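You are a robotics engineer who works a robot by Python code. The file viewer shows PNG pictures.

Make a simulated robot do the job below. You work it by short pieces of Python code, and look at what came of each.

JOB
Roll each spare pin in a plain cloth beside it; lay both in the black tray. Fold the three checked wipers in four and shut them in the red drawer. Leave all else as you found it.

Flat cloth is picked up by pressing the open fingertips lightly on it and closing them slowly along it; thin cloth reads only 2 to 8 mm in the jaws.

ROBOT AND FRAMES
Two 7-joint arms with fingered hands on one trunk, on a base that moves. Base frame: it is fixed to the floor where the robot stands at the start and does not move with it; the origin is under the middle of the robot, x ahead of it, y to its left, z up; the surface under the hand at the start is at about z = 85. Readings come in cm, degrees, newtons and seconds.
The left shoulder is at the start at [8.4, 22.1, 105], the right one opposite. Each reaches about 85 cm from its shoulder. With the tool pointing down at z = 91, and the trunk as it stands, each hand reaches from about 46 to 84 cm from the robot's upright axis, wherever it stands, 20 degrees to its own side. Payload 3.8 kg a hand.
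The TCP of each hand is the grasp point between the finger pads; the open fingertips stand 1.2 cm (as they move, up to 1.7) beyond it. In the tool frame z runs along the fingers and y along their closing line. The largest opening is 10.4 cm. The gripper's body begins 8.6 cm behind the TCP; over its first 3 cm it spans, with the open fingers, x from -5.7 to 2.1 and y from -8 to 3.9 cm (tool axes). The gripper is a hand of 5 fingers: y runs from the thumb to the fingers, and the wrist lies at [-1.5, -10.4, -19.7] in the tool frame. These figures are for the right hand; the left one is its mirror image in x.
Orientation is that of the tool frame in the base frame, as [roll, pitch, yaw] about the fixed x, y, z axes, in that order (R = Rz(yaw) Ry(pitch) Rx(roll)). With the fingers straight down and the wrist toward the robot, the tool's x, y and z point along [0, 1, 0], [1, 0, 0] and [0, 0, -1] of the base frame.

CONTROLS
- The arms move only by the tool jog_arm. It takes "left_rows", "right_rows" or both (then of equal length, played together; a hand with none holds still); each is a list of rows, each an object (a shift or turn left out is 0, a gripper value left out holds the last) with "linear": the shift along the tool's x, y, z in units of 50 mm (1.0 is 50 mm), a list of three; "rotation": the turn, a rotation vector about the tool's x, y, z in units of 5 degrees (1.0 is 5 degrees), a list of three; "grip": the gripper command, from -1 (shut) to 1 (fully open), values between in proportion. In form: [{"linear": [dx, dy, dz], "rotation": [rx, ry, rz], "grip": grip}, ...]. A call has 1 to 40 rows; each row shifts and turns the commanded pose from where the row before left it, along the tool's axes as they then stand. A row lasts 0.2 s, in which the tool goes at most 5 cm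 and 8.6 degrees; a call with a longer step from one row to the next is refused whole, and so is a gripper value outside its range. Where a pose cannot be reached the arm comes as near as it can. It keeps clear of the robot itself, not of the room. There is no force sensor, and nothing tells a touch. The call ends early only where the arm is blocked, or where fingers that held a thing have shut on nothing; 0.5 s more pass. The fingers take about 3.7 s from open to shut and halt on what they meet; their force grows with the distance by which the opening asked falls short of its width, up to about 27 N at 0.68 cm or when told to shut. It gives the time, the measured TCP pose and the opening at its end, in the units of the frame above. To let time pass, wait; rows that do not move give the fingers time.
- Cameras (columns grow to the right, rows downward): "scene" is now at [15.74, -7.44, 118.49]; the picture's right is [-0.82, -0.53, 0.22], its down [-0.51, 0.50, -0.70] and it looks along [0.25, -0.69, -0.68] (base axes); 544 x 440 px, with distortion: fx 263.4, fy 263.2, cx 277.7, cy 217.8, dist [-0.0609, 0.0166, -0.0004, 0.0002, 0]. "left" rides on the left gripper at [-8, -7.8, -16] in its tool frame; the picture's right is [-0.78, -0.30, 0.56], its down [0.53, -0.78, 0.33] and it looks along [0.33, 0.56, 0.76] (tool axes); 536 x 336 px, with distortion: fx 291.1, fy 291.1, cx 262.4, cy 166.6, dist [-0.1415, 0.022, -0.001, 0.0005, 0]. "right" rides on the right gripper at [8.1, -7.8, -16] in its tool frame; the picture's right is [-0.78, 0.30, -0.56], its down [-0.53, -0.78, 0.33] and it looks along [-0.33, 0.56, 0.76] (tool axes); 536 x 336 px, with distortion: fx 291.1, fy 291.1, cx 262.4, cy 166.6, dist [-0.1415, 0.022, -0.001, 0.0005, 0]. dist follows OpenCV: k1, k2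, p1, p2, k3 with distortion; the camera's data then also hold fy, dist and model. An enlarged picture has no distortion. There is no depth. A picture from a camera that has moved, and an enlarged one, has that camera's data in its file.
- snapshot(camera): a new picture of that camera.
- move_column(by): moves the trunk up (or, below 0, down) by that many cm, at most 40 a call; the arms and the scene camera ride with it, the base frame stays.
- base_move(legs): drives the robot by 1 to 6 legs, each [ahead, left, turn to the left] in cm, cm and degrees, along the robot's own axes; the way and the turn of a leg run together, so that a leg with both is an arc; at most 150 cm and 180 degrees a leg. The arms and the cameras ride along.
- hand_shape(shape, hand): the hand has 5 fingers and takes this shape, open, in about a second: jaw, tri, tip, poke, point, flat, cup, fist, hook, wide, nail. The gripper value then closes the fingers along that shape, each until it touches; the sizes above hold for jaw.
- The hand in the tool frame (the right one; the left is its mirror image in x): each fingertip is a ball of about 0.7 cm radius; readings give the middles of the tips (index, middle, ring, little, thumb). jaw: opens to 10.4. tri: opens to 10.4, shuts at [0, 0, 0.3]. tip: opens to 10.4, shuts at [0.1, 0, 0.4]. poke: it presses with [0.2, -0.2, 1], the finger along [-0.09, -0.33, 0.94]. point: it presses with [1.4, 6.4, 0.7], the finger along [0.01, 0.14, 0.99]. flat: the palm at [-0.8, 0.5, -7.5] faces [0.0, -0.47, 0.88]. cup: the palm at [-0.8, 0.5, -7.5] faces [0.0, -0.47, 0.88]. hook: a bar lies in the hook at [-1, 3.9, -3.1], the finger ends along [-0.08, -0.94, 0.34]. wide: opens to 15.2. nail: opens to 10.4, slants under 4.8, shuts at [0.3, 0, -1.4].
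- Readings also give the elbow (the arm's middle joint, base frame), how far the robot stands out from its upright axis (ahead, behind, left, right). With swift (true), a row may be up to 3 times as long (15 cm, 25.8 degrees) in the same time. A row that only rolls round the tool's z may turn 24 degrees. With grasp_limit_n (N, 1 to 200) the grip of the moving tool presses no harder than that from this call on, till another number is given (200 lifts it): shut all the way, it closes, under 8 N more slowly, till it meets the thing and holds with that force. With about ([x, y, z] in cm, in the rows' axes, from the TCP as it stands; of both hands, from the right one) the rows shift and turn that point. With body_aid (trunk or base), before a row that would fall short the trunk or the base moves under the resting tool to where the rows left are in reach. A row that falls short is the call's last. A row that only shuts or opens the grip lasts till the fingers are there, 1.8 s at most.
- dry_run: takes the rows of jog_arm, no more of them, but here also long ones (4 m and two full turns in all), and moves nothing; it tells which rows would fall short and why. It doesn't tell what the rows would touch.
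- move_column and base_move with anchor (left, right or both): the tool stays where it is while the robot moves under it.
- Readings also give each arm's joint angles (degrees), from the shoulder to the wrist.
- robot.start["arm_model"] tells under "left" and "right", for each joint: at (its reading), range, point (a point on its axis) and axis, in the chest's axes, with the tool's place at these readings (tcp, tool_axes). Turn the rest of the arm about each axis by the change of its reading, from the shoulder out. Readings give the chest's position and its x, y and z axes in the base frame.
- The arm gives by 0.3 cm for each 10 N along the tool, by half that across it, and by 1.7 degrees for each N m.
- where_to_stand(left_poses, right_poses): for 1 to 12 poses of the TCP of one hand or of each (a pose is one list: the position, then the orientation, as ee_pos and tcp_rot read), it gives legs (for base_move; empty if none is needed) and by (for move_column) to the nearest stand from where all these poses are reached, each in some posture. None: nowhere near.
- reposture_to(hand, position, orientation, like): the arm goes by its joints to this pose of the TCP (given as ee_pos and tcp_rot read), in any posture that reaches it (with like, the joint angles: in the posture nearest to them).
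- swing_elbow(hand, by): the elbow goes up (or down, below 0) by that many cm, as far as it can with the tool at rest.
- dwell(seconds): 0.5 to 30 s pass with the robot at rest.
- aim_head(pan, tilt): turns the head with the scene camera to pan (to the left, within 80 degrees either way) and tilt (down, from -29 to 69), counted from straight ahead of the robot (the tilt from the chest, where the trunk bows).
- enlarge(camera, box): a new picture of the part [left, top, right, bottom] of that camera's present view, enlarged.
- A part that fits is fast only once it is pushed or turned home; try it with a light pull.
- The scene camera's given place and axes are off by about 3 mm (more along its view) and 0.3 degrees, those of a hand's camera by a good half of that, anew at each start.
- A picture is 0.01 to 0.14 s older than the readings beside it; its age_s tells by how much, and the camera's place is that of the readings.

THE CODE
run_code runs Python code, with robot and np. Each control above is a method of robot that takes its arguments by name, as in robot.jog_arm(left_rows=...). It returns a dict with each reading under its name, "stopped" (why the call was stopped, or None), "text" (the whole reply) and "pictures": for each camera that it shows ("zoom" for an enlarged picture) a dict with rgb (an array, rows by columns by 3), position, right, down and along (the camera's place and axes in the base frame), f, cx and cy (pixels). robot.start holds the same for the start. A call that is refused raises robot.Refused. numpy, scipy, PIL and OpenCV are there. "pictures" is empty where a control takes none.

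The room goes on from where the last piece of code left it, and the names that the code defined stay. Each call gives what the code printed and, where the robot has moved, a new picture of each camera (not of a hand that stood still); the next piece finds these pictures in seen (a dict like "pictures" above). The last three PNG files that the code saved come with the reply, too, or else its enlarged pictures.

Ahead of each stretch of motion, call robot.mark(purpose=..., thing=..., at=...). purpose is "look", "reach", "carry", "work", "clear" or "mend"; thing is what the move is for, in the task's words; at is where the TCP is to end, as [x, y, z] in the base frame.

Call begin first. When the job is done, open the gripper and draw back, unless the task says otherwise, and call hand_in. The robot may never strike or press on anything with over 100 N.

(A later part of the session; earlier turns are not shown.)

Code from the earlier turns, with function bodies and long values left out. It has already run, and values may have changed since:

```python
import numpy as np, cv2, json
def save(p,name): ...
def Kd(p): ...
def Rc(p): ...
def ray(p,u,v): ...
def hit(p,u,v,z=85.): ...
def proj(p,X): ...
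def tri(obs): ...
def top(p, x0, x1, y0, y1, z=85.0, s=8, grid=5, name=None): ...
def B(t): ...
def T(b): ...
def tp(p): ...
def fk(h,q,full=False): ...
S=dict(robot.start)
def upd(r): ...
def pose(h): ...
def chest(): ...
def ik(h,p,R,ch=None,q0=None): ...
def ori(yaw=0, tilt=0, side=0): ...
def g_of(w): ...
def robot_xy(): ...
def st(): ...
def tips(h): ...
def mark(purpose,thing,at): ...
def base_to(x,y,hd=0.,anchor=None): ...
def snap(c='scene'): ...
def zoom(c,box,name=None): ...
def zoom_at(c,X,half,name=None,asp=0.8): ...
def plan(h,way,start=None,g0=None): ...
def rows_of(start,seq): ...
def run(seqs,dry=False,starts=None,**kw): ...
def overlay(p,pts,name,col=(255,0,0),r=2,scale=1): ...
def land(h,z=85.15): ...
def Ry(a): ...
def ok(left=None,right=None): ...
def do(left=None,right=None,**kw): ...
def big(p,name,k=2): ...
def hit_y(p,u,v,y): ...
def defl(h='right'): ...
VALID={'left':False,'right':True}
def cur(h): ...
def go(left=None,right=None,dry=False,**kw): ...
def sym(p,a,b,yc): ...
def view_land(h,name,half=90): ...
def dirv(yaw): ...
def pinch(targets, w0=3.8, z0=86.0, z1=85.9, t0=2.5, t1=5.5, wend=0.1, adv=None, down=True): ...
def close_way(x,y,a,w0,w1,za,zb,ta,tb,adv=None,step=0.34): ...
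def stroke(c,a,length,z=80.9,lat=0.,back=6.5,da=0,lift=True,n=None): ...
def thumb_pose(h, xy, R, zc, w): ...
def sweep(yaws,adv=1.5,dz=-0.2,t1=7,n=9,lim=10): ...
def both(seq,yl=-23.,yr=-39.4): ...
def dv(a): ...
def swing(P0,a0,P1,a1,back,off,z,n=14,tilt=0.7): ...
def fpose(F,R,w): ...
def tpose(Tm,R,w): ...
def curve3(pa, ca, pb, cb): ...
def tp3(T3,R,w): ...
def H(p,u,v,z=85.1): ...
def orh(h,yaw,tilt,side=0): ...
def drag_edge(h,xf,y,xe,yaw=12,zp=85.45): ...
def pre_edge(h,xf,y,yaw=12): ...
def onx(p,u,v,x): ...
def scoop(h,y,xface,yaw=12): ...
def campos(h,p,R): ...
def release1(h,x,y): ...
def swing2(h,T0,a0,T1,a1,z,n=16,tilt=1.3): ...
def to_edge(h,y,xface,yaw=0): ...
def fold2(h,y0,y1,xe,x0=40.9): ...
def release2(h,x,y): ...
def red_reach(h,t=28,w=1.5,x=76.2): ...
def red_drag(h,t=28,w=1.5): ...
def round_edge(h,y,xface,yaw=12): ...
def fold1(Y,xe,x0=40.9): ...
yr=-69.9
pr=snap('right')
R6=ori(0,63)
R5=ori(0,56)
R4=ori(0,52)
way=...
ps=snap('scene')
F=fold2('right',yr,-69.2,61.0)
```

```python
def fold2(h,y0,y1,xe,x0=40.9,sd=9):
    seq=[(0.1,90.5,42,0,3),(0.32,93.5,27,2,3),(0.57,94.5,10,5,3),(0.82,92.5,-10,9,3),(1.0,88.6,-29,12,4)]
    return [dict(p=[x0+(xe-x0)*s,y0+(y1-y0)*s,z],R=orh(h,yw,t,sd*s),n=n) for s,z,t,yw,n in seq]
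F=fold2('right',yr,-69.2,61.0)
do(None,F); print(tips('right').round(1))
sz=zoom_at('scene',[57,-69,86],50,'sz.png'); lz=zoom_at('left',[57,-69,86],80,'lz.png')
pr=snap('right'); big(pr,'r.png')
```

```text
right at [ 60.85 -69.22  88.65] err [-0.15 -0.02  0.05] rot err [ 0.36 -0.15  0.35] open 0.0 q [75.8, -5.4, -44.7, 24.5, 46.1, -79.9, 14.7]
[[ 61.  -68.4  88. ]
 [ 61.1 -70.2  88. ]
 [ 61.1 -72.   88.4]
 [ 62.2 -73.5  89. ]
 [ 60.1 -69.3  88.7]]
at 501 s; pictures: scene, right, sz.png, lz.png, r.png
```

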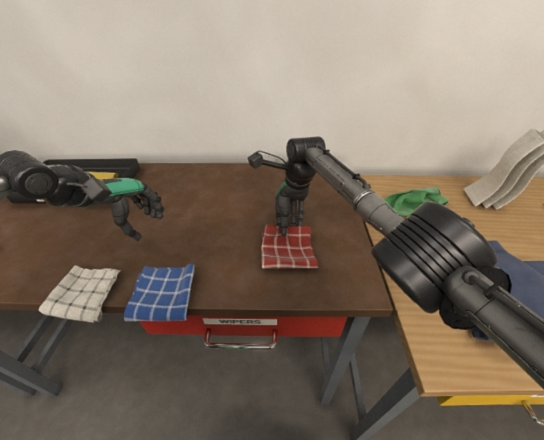

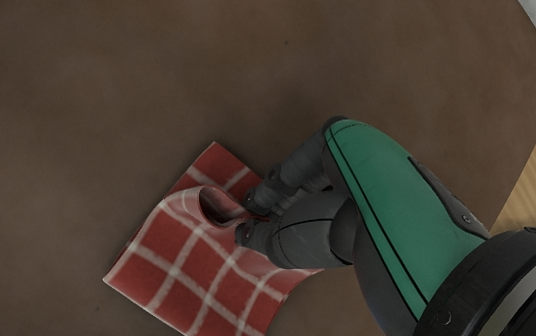

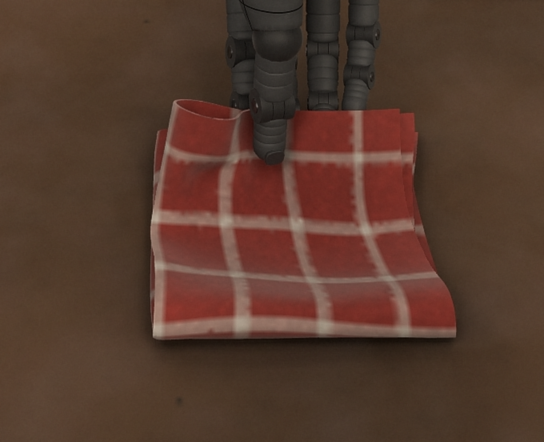

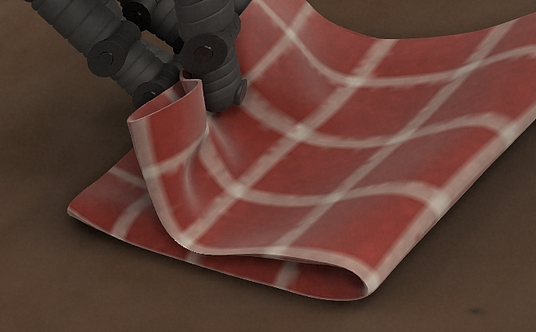

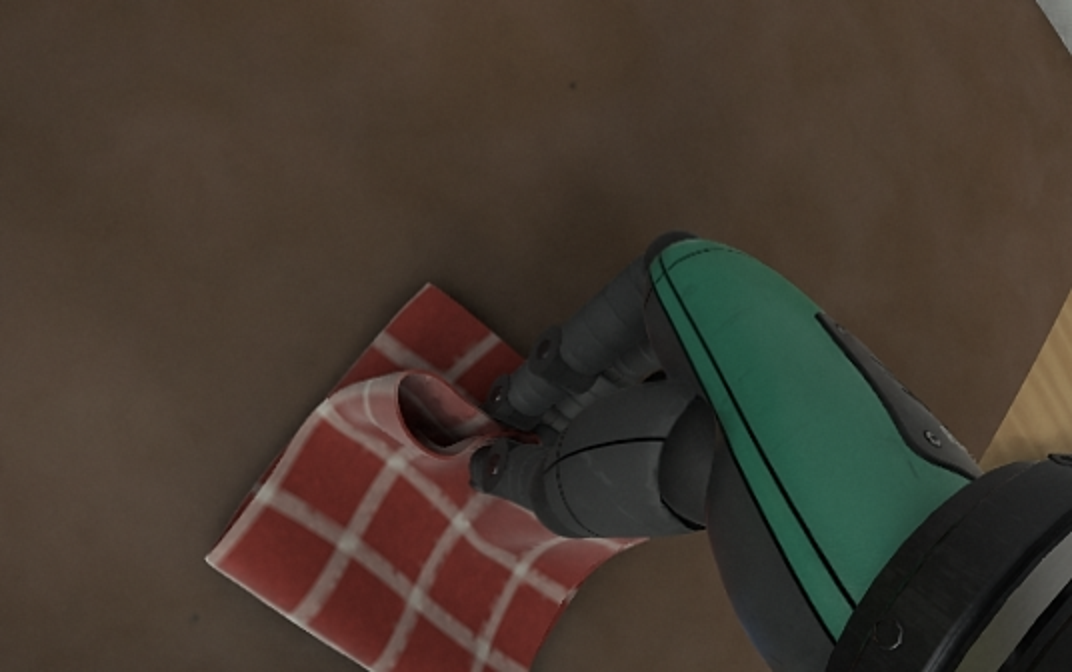

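```python
Ra=ori(4,-18,6); Rb=ori(2,-6,3); Rd=ori(0,-3)
way=[dict(p=tpose([60.6,-69.0,88.0],Ra,2.4),R=Ra,w=2.4,n=5),dict(p=tpose([61.9,-68.6,87.7],Rb,4.0),R=Rb,w=4,n=4),dict(p=tpose([61.9,-68.6,90.8],Rb,5),w=5,n=2),dict(p=fpose([59.5,-69.5,91],Rd,7),R=Rd,w=7,n=4)]
mark('clear','red checked wiper',way[-1]['p'])
do(None,way)
sz=zoom_at('scene',[57,-69,86],50,'sz.png'); lz=zoom_at('left',[57,-69,86],80,'lz.png')
pr=snap('right'); top(pr,46,70,-80,-58,z=86,s=32,grid=2,name='t.png');
```

```text
right at [ 55.19 -69.59  91.56] err [-0.13 -0.09 -0.01] rot err [ 0.4  -0.2   0.29] open 6.88 q [58.0, 20.2, -58.5, 92.2, 26.8, -85.7, 55.1]
at 505 s; pictures: scene, right, sz.png, lz.png, t.png
```

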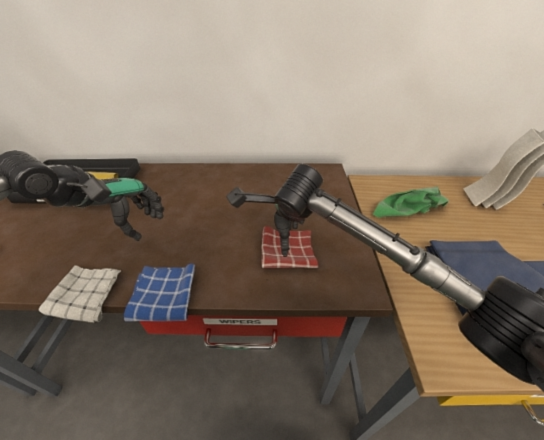

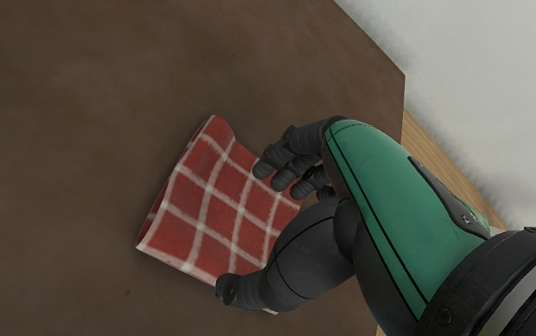

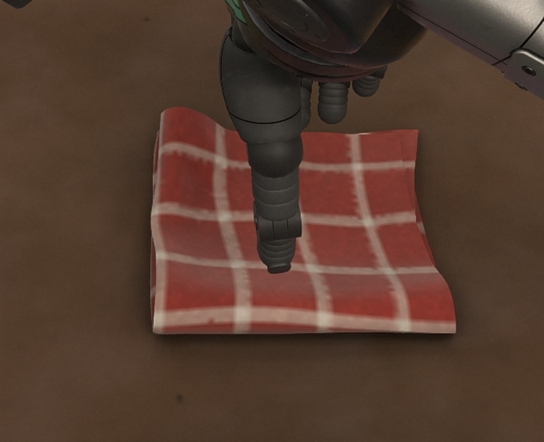

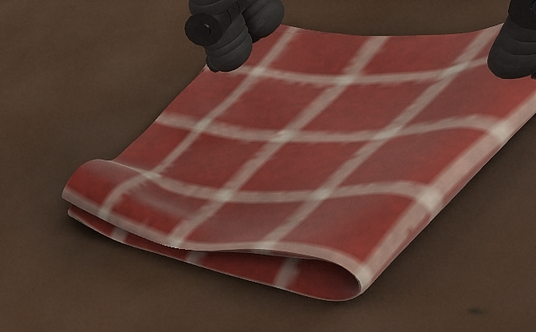

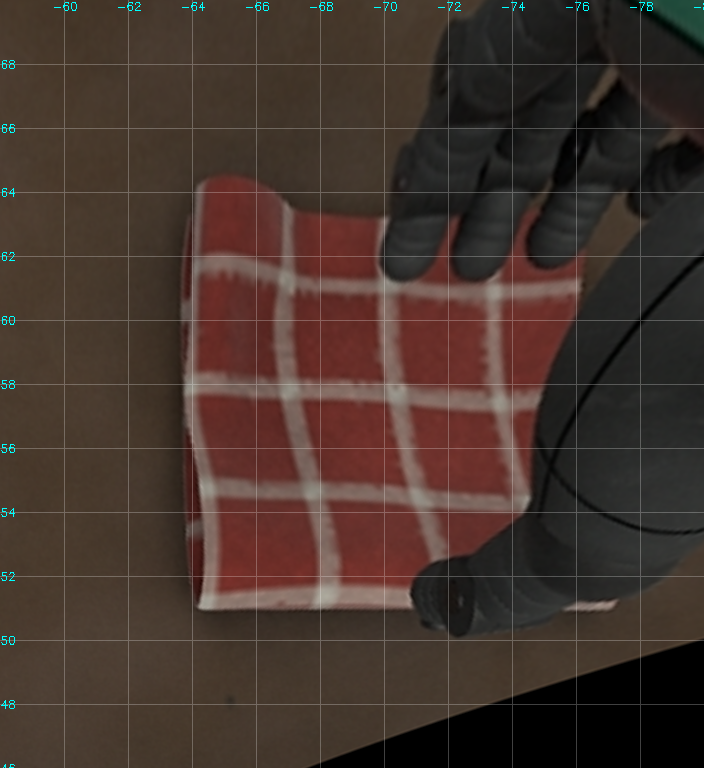

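```python
mark('carry','red checked wiper',[39.5,-72,86.3])
way=[dict(p=fpose([57.5,-69.6,87.2],Rd,7),n=2),dict(p=fpose([57.5,-69.6,85.65],Rd,7),n=3),dict(p=fpose([43.8,-72,85.65],Rd,7),n=9)]
do(None,way)
p=cur('right')[0]
mark('clear','red checked wiper',[p[0],p[1],91])
do(None,[dict(p=[p[0],p[1],91],n=3)])
mark('reach','red drawer',[28,-45,91])
base_to(-12,-40); VALID['left']=VALID['right']=False; st()
ps=snap('scene'); big(ps,'s.png'); pr=snap('right'); big(pr,'r.png')
```

```text
right at [ 39.63 -72.1   86.42] err [ 0.  -0.1  0.2] rot err [ 0.1  -0.7   0.39] open 6.91 q [41.5, 35.4, -64.8, 124.3, 16.0, -92.3, 69.7]
right at [ 39.53 -72.12  90.98] err [-0.09 -0.12 -0.02] rot err [ 0.1  -0.1   0.39] open 6.91 q [44.5, 34.0, -60.7, 127.7, 21.3, -99.2, 68.0]
t 511.4 stop None base [-12.22 -40.19   0.79] chest [-12.86 -40.05 120.77]
left [ 40.53 -12.81  98.13] y [ 0.93 -0.34  0.09] z [ 0.05 -0.12 -0.99] open 4.9 q [69.9, 74.1, -68.0, 107.9, 77.7, -48.1, 15.5]
right [ 27.86 -44.69  91.01] y [ 1.    0.   -0.05] z [-0.05 -0.   -1.  ] open 6.91 q [44.6, 34.0, -60.7, 127.6, 21.2, -99.2, 68.0]
at 511 s; pictures: scene, right, left, s.png, r.png
```

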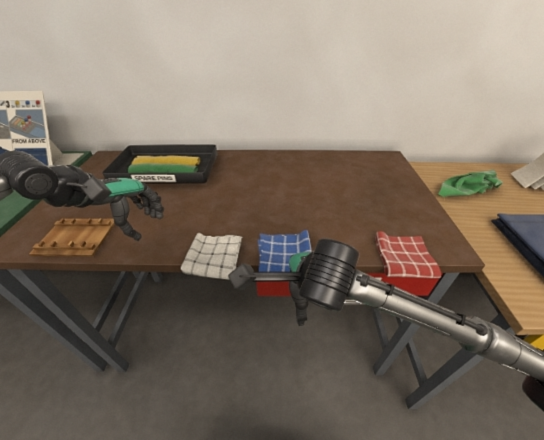

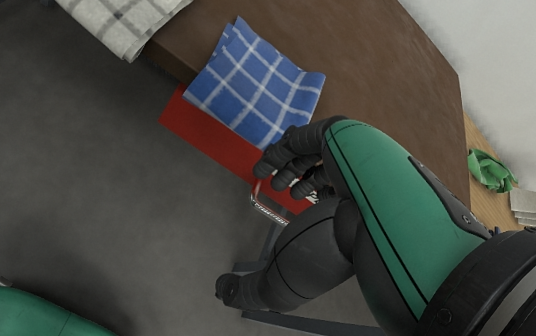

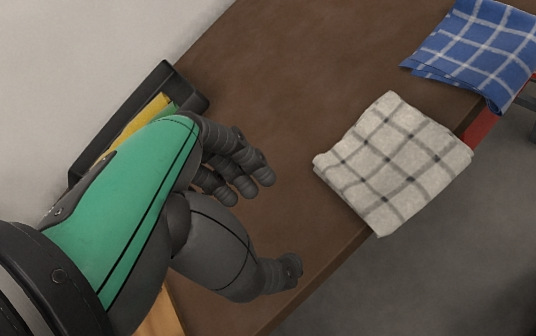

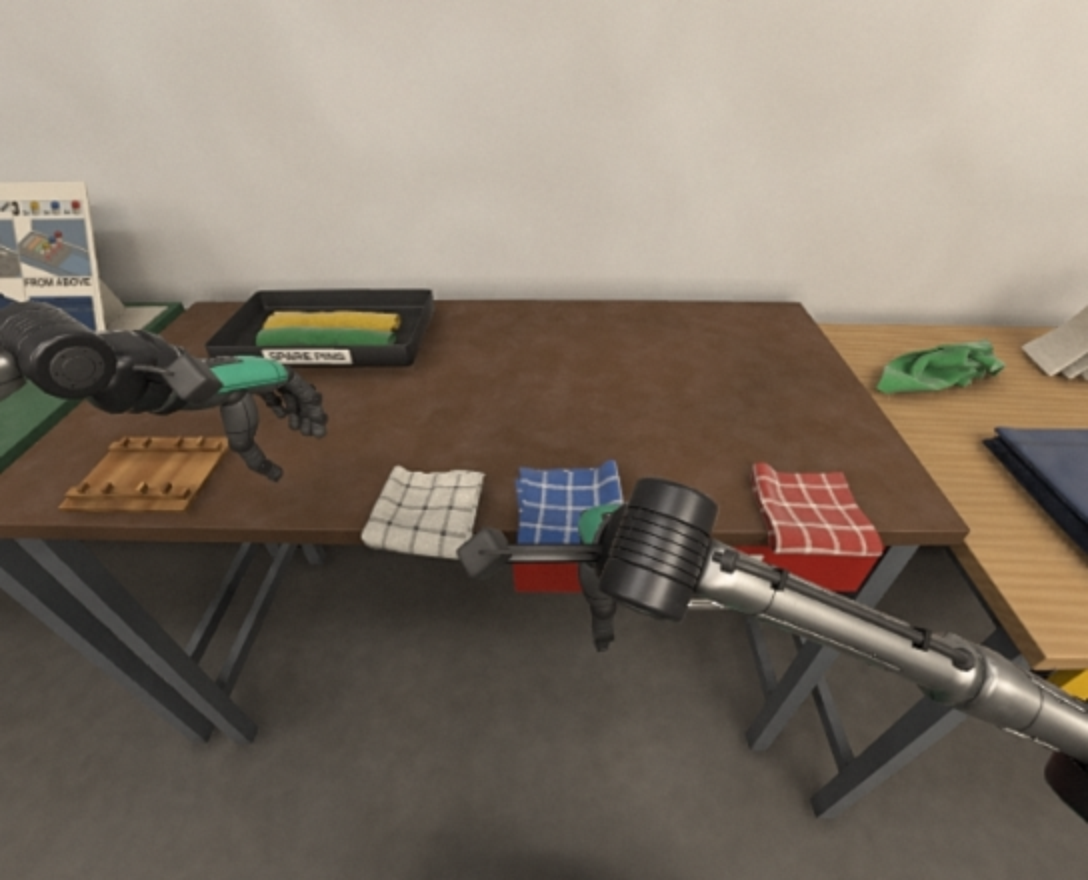

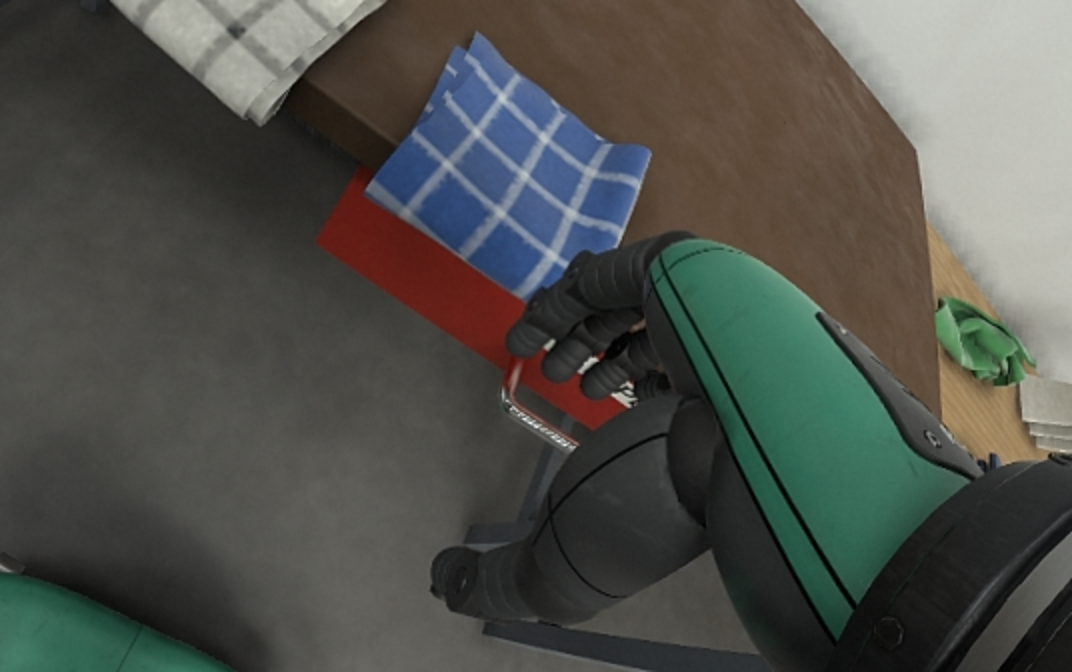

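```python
for z in (72.5,73,73.5): print(z,H(pr,540,428,z),H(pr,507,402,z),H(pr,515,362,z),H(ps,710,605,z))
print('drawer corner',onx(pr,317/2,240/2,41.3),'edge',H(pr,305,78,85),H(pr,390,142,85))
Rh=ori(0,38); zt=Rh[:,2]; bar=np.array([37.0,-57.5,73.0])
A=[dict(p=bar-zt*7+[0,2,0],R=Rh,w=4.2,n=8),dict(p=bar-zt*3,n=3)]
G=[dict(p=bar+zt*0.7,n=3)]
P=[dict(p=bar+zt*0.7+[-26,0,0],n=12)]
print(ok(None,A+G),ok(None,A+G+P))
print(ik('right',bar+zt*0.7+[-26,0,0],Rh))
```

```text
72.5 [ 37.8 -55.4  72.5] [ 38.1 -52.2  72.5] [ 41.3 -51.6  72.5] [ 38.1 -60.5  72.5]
73 [ 37.5 -55.2  73. ] [ 37.9 -52.   73. ] [ 41.  -51.4  73. ] [ 37.8 -60.4  73. ]
73.5 [ 37.3 -54.9  73.5] [ 37.7 -51.7  73.5] [ 40.7 -51.2  73.5] [ 37.5 -60.2  73.5]
drawer corner [ 41.3  -35.23  71.22] edge [ 40.3 -30.9  85. ] [ 40.2 -35.8  85. ]
DRY: right hand would fall short: row 26 (row 26: the arm would meet the robot's body; short by 1.1 cm and 0.0 degrees; the last pose is in reach with the trunk moved by -5.0 cm; with body_aid the robot looks for a place from which the rows are in reach)
right fingertips at the last pose, as now bent (base frame): [[1.3, -59.0, 74.6], [0.9, -60.7, 74.6], [0.3, -62.3, 74.9], [-0.6, -63.5, 76.0], [-5.4, -58.0, 69.5]]
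True False
(array([  6.,  56., -92., 113., -77., -83., 122.]), 0.0, array([ -8., -85., 102.]))
at 511 s; pictures: scene
```

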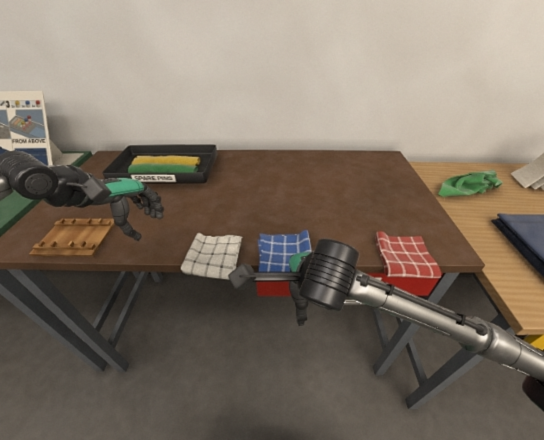

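```python
bar=np.array([37.55,-59.0,73.0])
A=[dict(p=bar-zt*7+[-1,2,0],R=Rh,w=3.6,n=8),dict(p=bar-zt*2.5,n=3)]
G=[dict(p=bar+zt*0.7,n=3)]
P=[dict(p=bar+zt*0.7+[-25.5,0,0],n=12)]
print(ok(None,A+G+P))
mark('reach','red drawer',bar)
do(None,A); print(tips('right').round(1))
pr2=snap('right'); overlay(pr2,[bar+[0,d_,0] for d_ in(-4,0,3,6)],'r.png',scale=2,r=3,col=(0,255,0))
zoom_at('scene',bar,50,'sz.png');
```

```text
True
right at [ 36.03 -59.16  74.83] err [ 0.02 -0.16 -0.14] rot err [0.1  0.1  0.09] open 3.67 q [23.6, 51.0, -71.6, 101.9, -53.4, -54.3, 113.4]
[[ 38.3 -58.5  76. ]
 [ 38.2 -60.1  76.1]
 [ 38.2 -62.   76.3]
 [ 37.6 -63.3  77.6]
 [ 34.3 -59.2  73.1]]
at 515 s; pictures: scene, right, r.png, sz.png
```

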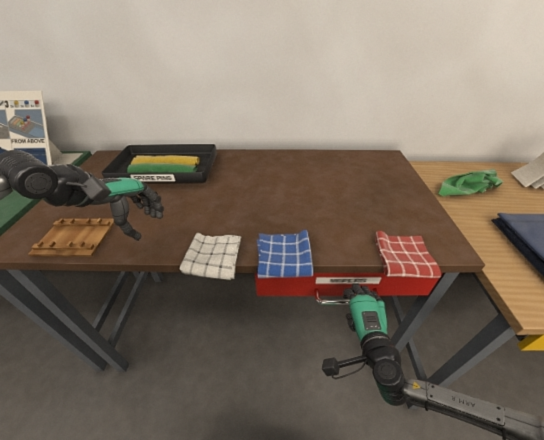

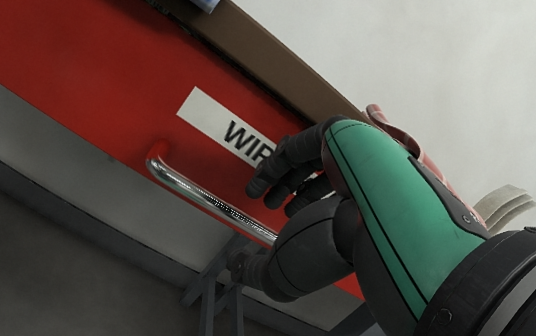

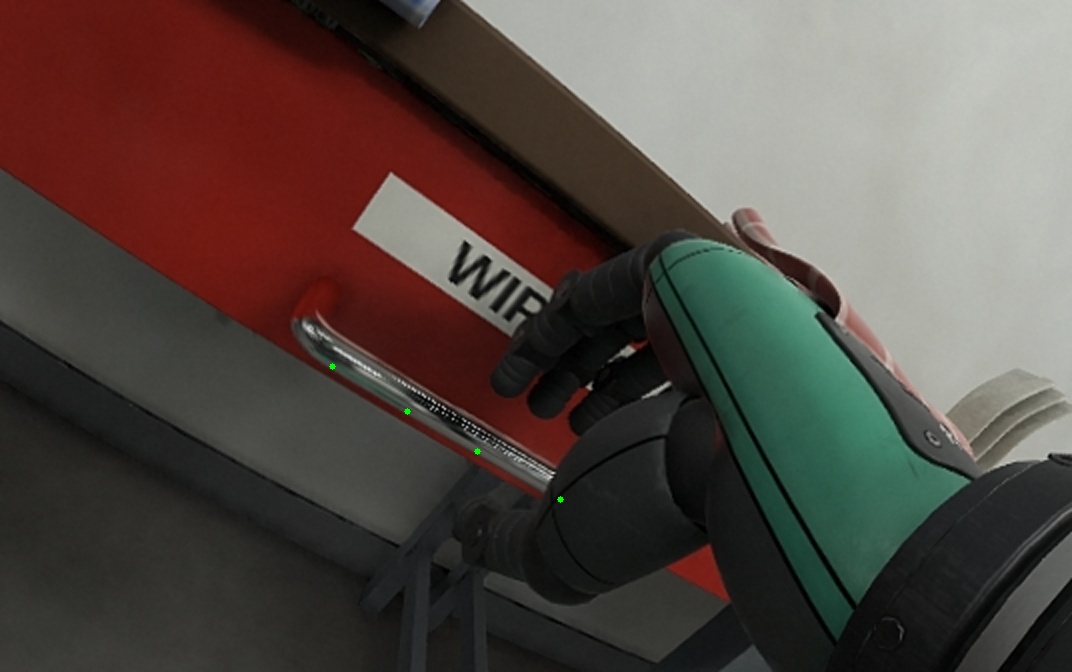

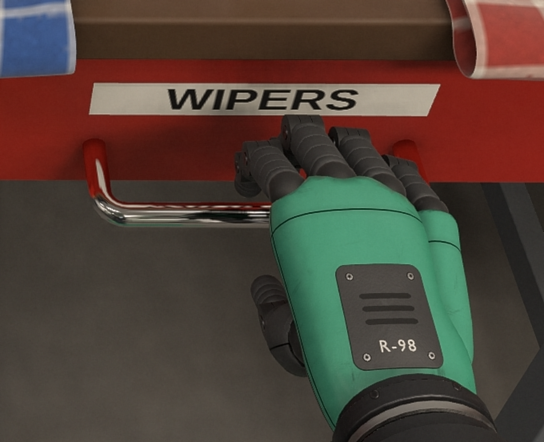

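```python
sz=zoom_at('scene',bar,50)
def plane_of(p,a,b):
    o=np.array(p['position']); f=lambda u,v:(lambda d:np.array(d if np.ndim(d)==1 else d[1]))(ray(p,u,v)); n=np.cross(f(*a),f(*b)); return n/np.linalg.norm(n),o
pls_=[plane_of(pr2,(345/2,358/2),(540/2,478/2)),plane_of(sz,(130,214),(265,214)),plane_of(pr,(515/2,412/2),(572/2,444/2))]
Aq=np.array([[n[0],n[2]] for n,o in pls_]); bq=np.array([n@o-n[1]*(-56) for n,o in pls_]); sol=np.linalg.lstsq(Aq,bq,rcond=None)[0]; print(sol,Aq@sol-bq)
bar=np.array([sol[0],-59.0,sol[1]])
assert abs(bar[0]-37.5)<1 and abs(bar[2]-73.6)<0.8
do(None,[dict(p=bar+zt*0.6,n=3),dict(w=0,n=8),dict(n=1)],grasp_limit_n=22); print(S['right_fingertips'])
mark('work','red drawer',bar+zt*0.6+[-25.5,0,0])
do(None,[dict(p=bar+zt*0.6+[-1,0,0],n=2),dict(p=bar+zt*0.6+[-2.5,0,0],n=2)])
zoom_at('right',bar,110,'rz.png'); zoom_at('scene',bar,60,'sz.png');
```

```text
[37.55 73.46] [-0.01  0.05 -0.04]
right at [ 38.16 -59.18  72.69] err [ 0.24 -0.18 -0.3 ] rot err [-0.    0.2   0.29] open 0.94 q [26.1, 47.1, -73.0, 94.1, -54.8, -51.6, 116.4]
[[0.67, 1.12, 0.36], [-1.08, 0.97, 0.24], [-2.79, 1.32, 0.01], [-4.36, 1.42, -1.17], [0.07, -0.41, -0.01]]
right at [ 35.57 -59.17  72.67] err [ 0.16 -0.17 -0.32] rot err [-0.1   0.2   0.19] open 0.83 q [23.3, 49.1, -73.2, 97.8, -56.4, -54.3, 116.7]
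at 520 s; pictures: scene, right, rz.png, sz.png
```

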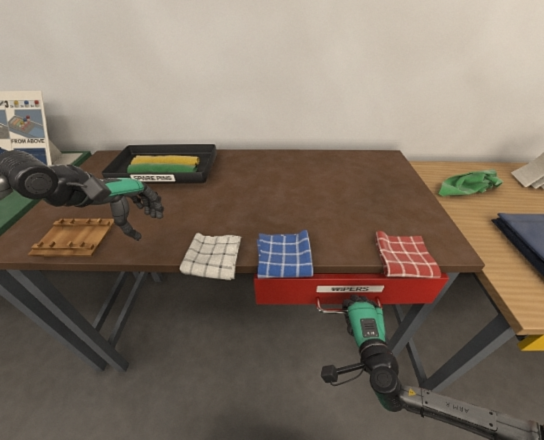

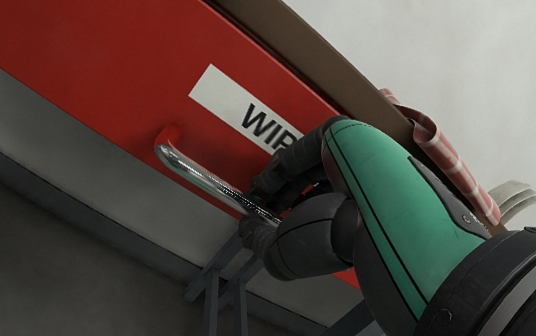

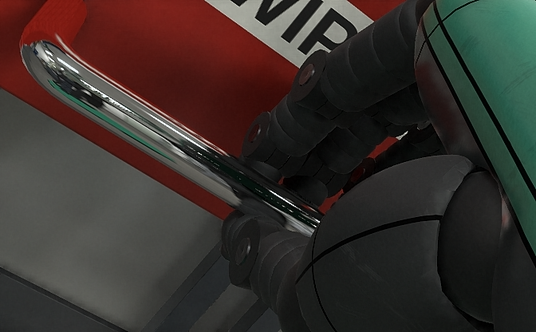

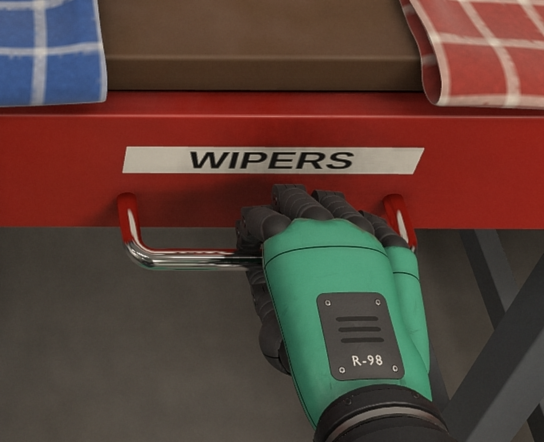

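```python
g0=bar+zt*0.6
r=do(None,[dict(p=g0+[-17,0,0],n=9),dict(p=g0+[-19,0,0],n=2)])
e=pose('right')[0]-cur('right')[0]; print(e)
ps=snap('scene'); big(ps,'s.png'); pl=snap('left'); big(pl,'l.png')
```

```text
right at [ 19.1  -59.09  72.6 ] err [ 0.18 -0.09 -0.39] rot err [-0.2   0.3   0.49] open 0.79 q [7.1, 58.0, -80.3, 112.9, -71.1, -71.3, 121.0]
[ 0.18 -0.09 -0.39]
at 523 s; pictures: scene, right, s.png, l.png
```

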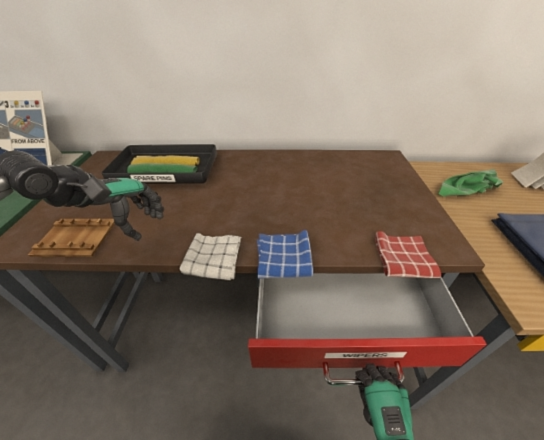

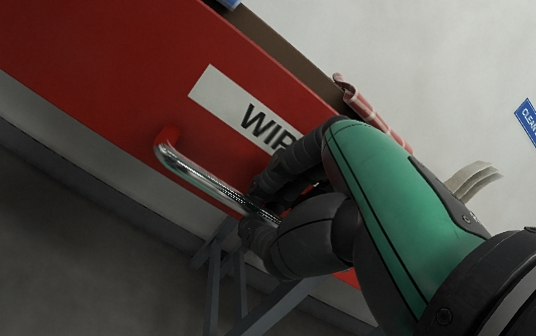

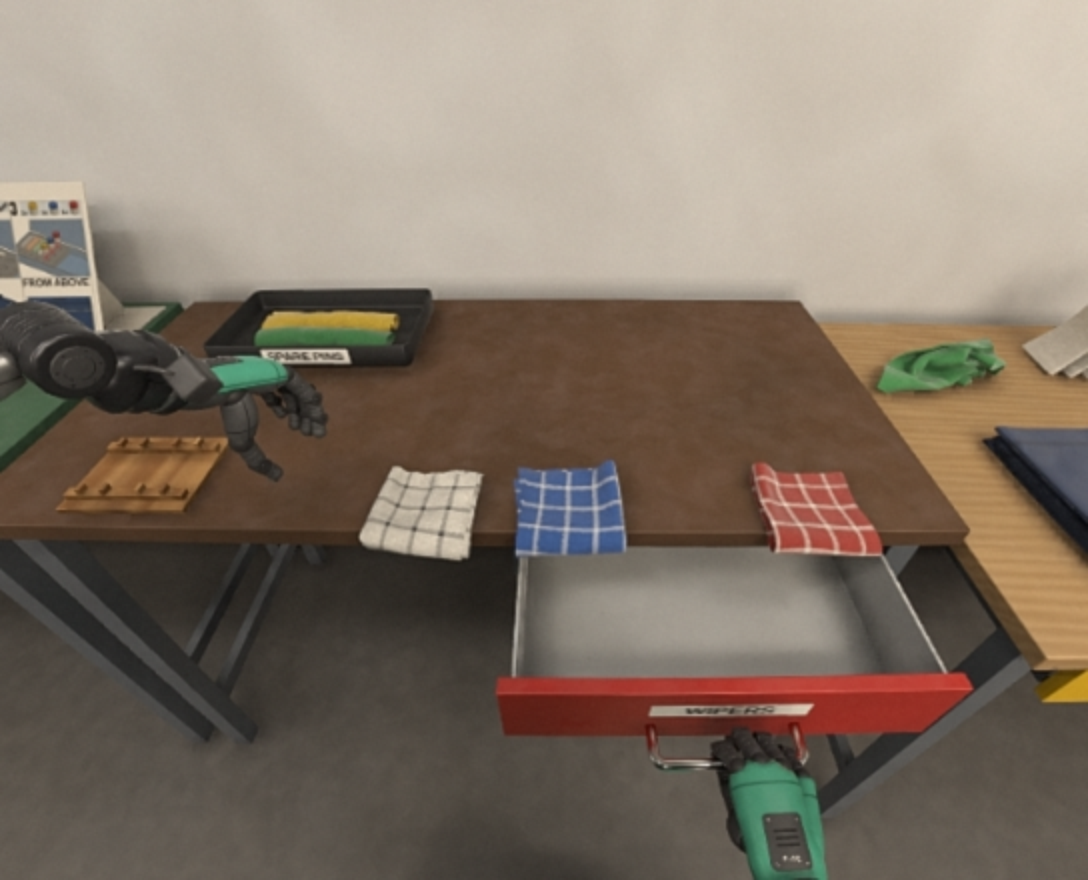

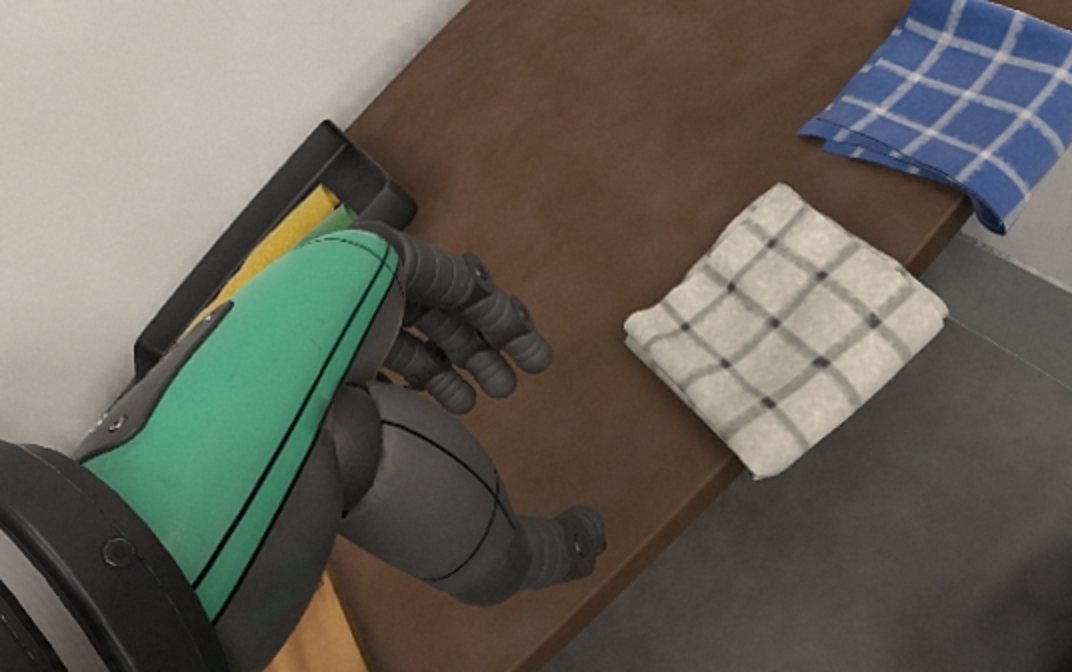

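```python
print(hit(ps,690/2,549/2,71).round(1))
for dx in (21.2,23.3,25.3):
    r=do(None,[dict(p=g0+[-dx,0,0],n=3)])
    e=pose('right')[0]-cur('right')[0]; print(dx,e,S['right_fingertips'][0])
    if e[0]>0.5 or r['stopped']: break
ps=snap('scene'); big(ps,'s.png'); pr=snap('right'); big(pr,'r.png')
```

```text
[ 48.4 -60.1  71. ]
right at [ 16.87 -59.04  72.6 ] err [ 0.15 -0.04 -0.39] rot err [0.1  0.5  0.29] open 0.79 q [4.7, 58.5, -81.3, 113.8, -73.3, -73.6, 121.8]
21.2 [ 0.15 -0.04 -0.39] [0.67, 1.12, 0.36]
right at [ 14.78 -59.04  72.6 ] err [ 0.16 -0.04 -0.39] rot err [0.2  0.5  0.29] open 0.76 q [2.6, 58.9, -82.3, 114.3, -75.6, -75.7, 122.5]
23.3 [ 0.16 -0.04 -0.39] [0.67, 1.12, 0.36]
right at [ 12.82 -59.03  72.59] err [ 0.2  -0.03 -0.4 ] rot err [0.2  0.4  0.29] open 0.76 q [2.0, 59.1, -85.0, 114.6, -77.4, -78.4, 123.1]
25.3 [ 0.2  -0.03 -0.4 ] [0.67, 1.12, 0.36]
at 526 s; pictures: scene, right, s.png, r.png
```

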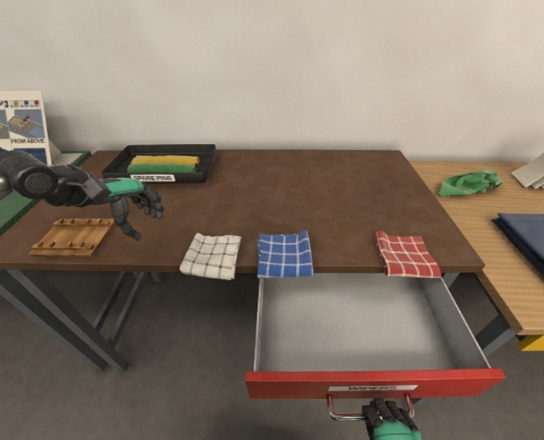

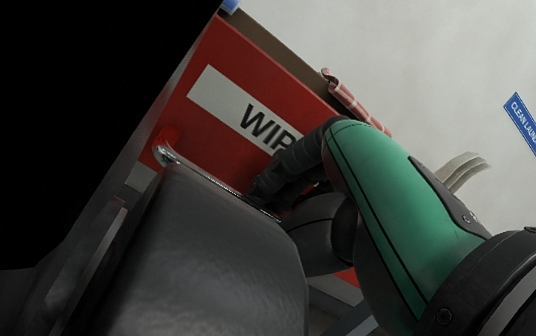

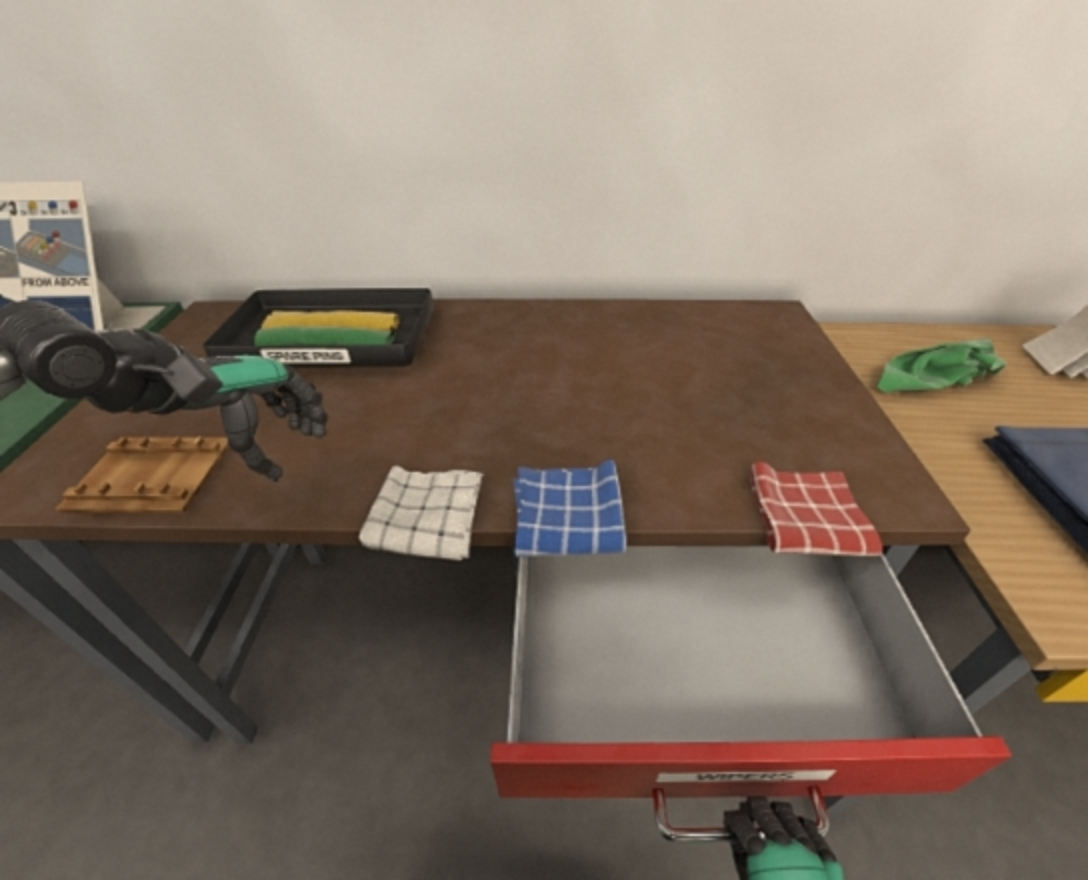

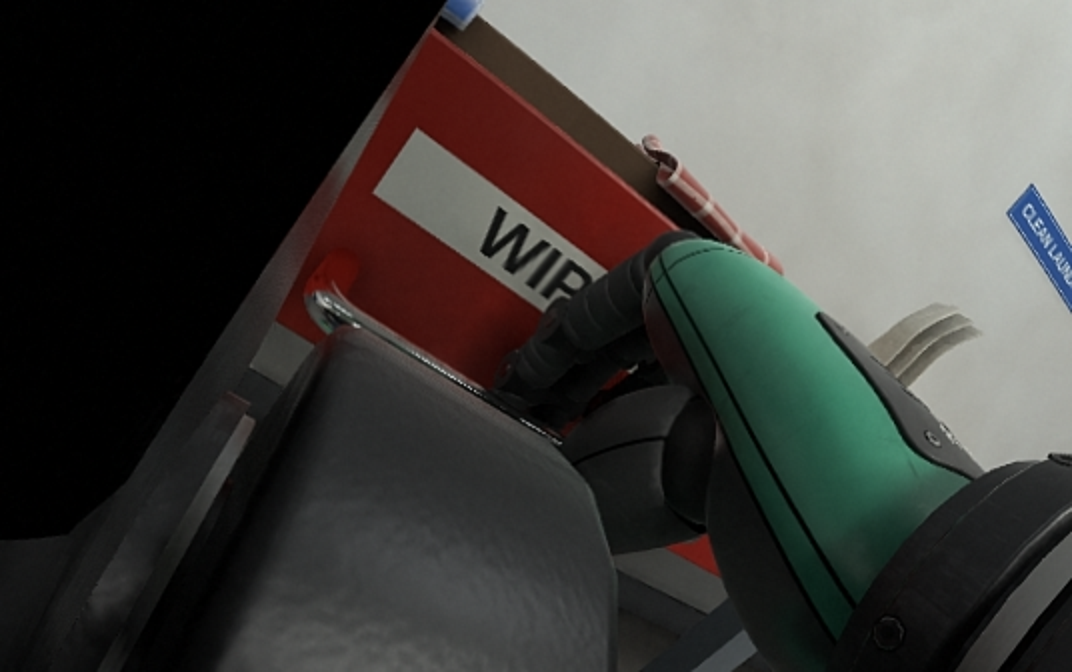

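```python
sz=zoom('scene',[240,262,520,420],'sz.png')
pl=snap('left'); lz=zoom('left',[420,90,536,230],'lz.png')
print(sz['rgb'].shape,lz['rgb'].shape)
print(campos('right',*pose('right')))
```

```text
(442, 544, 3) (332, 536, 3)
[ -3.16 -51.04  80.54]
at 526 s; pictures: sz.png, lz.png
```

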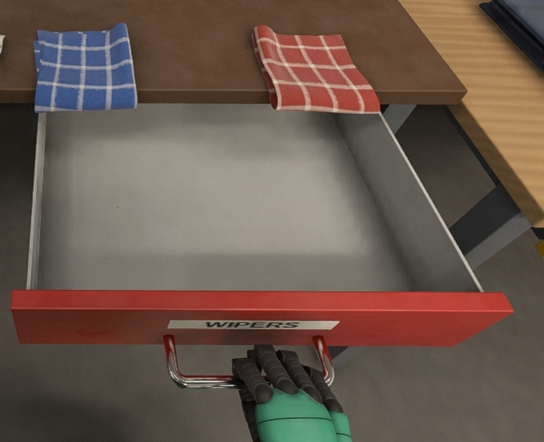

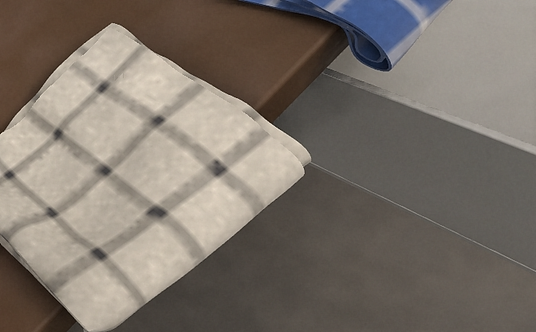

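```python
def ony(p,u,v,y):
    o=np.array(p['position']); d=ray(p,u,v); d=np.array(d if np.ndim(d)==1 else d[1]); return (o+d*(y-o[1])/d[1]).round(2)
print('panel top front',onx(sz,12,311,16.0),onx(sz,513,313,16.0),'bottom',onx(sz,19,343,16.0),onx(sz,455,346,16.0))
print('panel top back',hit(sz,14,290,81.5).round(1),hit(sz,503,292,81.5).round(1))
n1,o1=plane_of(lz,(330,73),(530,147)); n2,o2=plane_of(sz,(40,115),(31,285))
yz=np.linalg.solve([[n1[1],n1[2]],[n2[1],n2[2]]],[n1@o1-n1[0]*33,n2@o2-n2[0]*33]); print('left wall top y,z',yz)
print('left wall bottom',ony(lz,400,205,yz[0]+0.2))
print('right wall top',hit(sz,381,113,yz[1]).round(1),hit(sz,482,290,yz[1]).round(1))
yw=hit(sz,430,201,yz[1])[1]+0.2
print('floor edge',ony(sz,335,116,yw),ony(sz,371,195,yw),ony(sz,415,287,yw))
ps=snap('scene'); top(ps,32,56,-84,-12,z=85.5,s=14,grid=2,name='t.png')
print('white L',H(pl,752,478,85),H(pl,948,312,85),'edge',H(pl,735,455,85),H(pl,525,662,85),H(pl,960,205,85))
```

```text
panel top front [ 16.   -34.51  82.09] [ 16.   -82.05  82.24] bottom [ 16.   -34.45  71.77] [ 16.   -82.09  71.5 ]
panel top back [ 18.  -34.5  81.5] [ 18.  -82.9  81.5]
left wall top y,z [-35.98  81.47]
left wall bottom [ 35.34 -35.78  71.78]
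right wall top [ 39.4 -81.1  81.5] [ 18.2 -81.   81.5]
floor edge [ 45.51 -80.66  72.38] [ 33.05 -80.66  71.86] [ 21.76 -80.66  71.77]
white L [ 38.9 -17.4  85. ] [ 37.1 -29.8  85. ] edge [ 40.3 -17.7  85. ] [40.4 -2.4 85. ] [ 40.1 -35.4  85. ]
at 526 s; pictures: t.png
```

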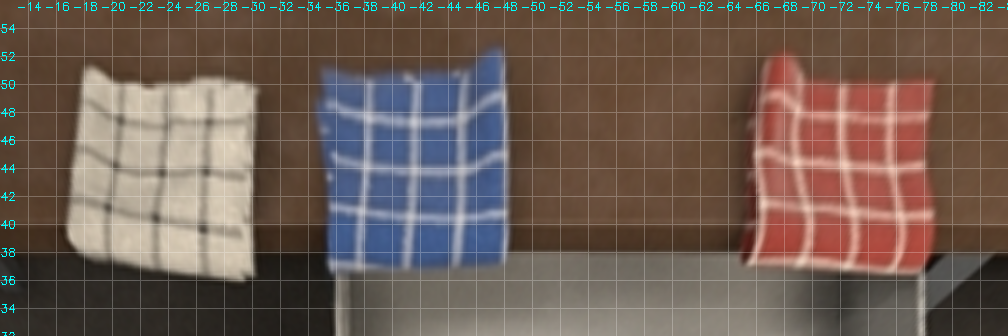

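```python
p=cur('right')[0]; yr=-72.6; yw_=-23.8
R4r=ori(4,50); R4l=ori(0,50)
Rr=[dict(p=p+[0,-0.5,0.1],R=ori(4,38),w=3.4,n=5),dict(p=p-zt*3+[0,-2,0],R=ori(13,42),n=3),dict(p=[10.8,-70,87.5],R=ori(12,55),w=4,n=6),
    dict(p=[26,yr,89.5],R=R4r,w=5.5,n=5),dict(p=tpose([34.8,yr,83],R4r,5.8),w=5.8,n=4),dict(p=tpose([36.5,yr,81.6],R4r,5.8),n=2)]
L=[dict(n=10),dict(p=tpose([32.5,yw_+2,89],ori(-5,32),5.8),R=ori(-5,32),w=5.8,n=7),dict(p=tpose([34.3,yw_,83],R4l,5.8),R=R4l,n=5),dict(p=tpose([36.5,yw_,81.6],R4l,5.8),n=3)]
print(ok(L,Rr))
for w in Rr[:3]: print(campos('right',w['p'],w['R']).round(1))
```

```text
True
[ -3.9 -52.5  80.9]
[ -7.1 -56.8  82. ]
[ -8.1 -65.7  90.3]
at 526 s; pictures: scene
```

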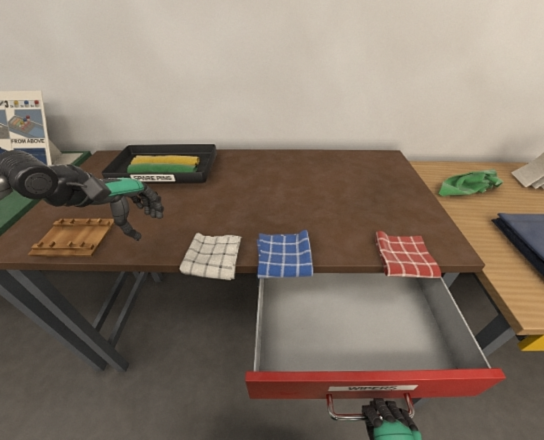

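```python
Rr[0]['now']=True
mark('clear','red drawer',[10.8,-70,87.5])
do(None,Rr[:3])
mark('reach','white and red checked wipers',Rr[-1]['p'])
do(L[1:],Rr[3:])
for h in ('left','right'): print(h,tips(h).round(1).tolist())
pr=snap('right'); big(pr,'r.png'); pl=snap('left'); big(pl,'l.png')
```

```text
right at [ 10.85 -70.2   87.35] err [ 0.05 -0.2  -0.15] rot err [0.06 0.22 0.39] open 3.92 q [-0.3, 93.6, -88.6, 126.6, -103.0, -88.2, 147.1]
left at [ 38.62 -23.78  84.57] err [-0.01  0.02 -0.01] rot err [ 0.1  -0.1  -0.11] open 5.65 q [32.9, 52.3, -76.9, 109.8, -56.4, -62.9, 112.0]
right at [ 38.72 -72.57  84.32] err [ 0.1  -0.12 -0.26] rot err [0.29 0.12 0.19] open 5.65 q [24.6, 73.4, -67.7, 104.7, -72.1, -47.5, 142.0]
left [[41.2, -24.3, 87.0], [41.2, -22.7, 87.1], [40.9, -21.0, 87.3], [40.1, -19.5, 88.3], [36.5, -23.7, 81.6]]
right [[41.2, -71.7, 86.8], [41.3, -73.5, 86.8], [41.2, -75.2, 87.1], [40.6, -76.7, 88.0], [36.5, -72.6, 81.3]]
at 533 s; pictures: scene, right, left, r.png, l.png
```

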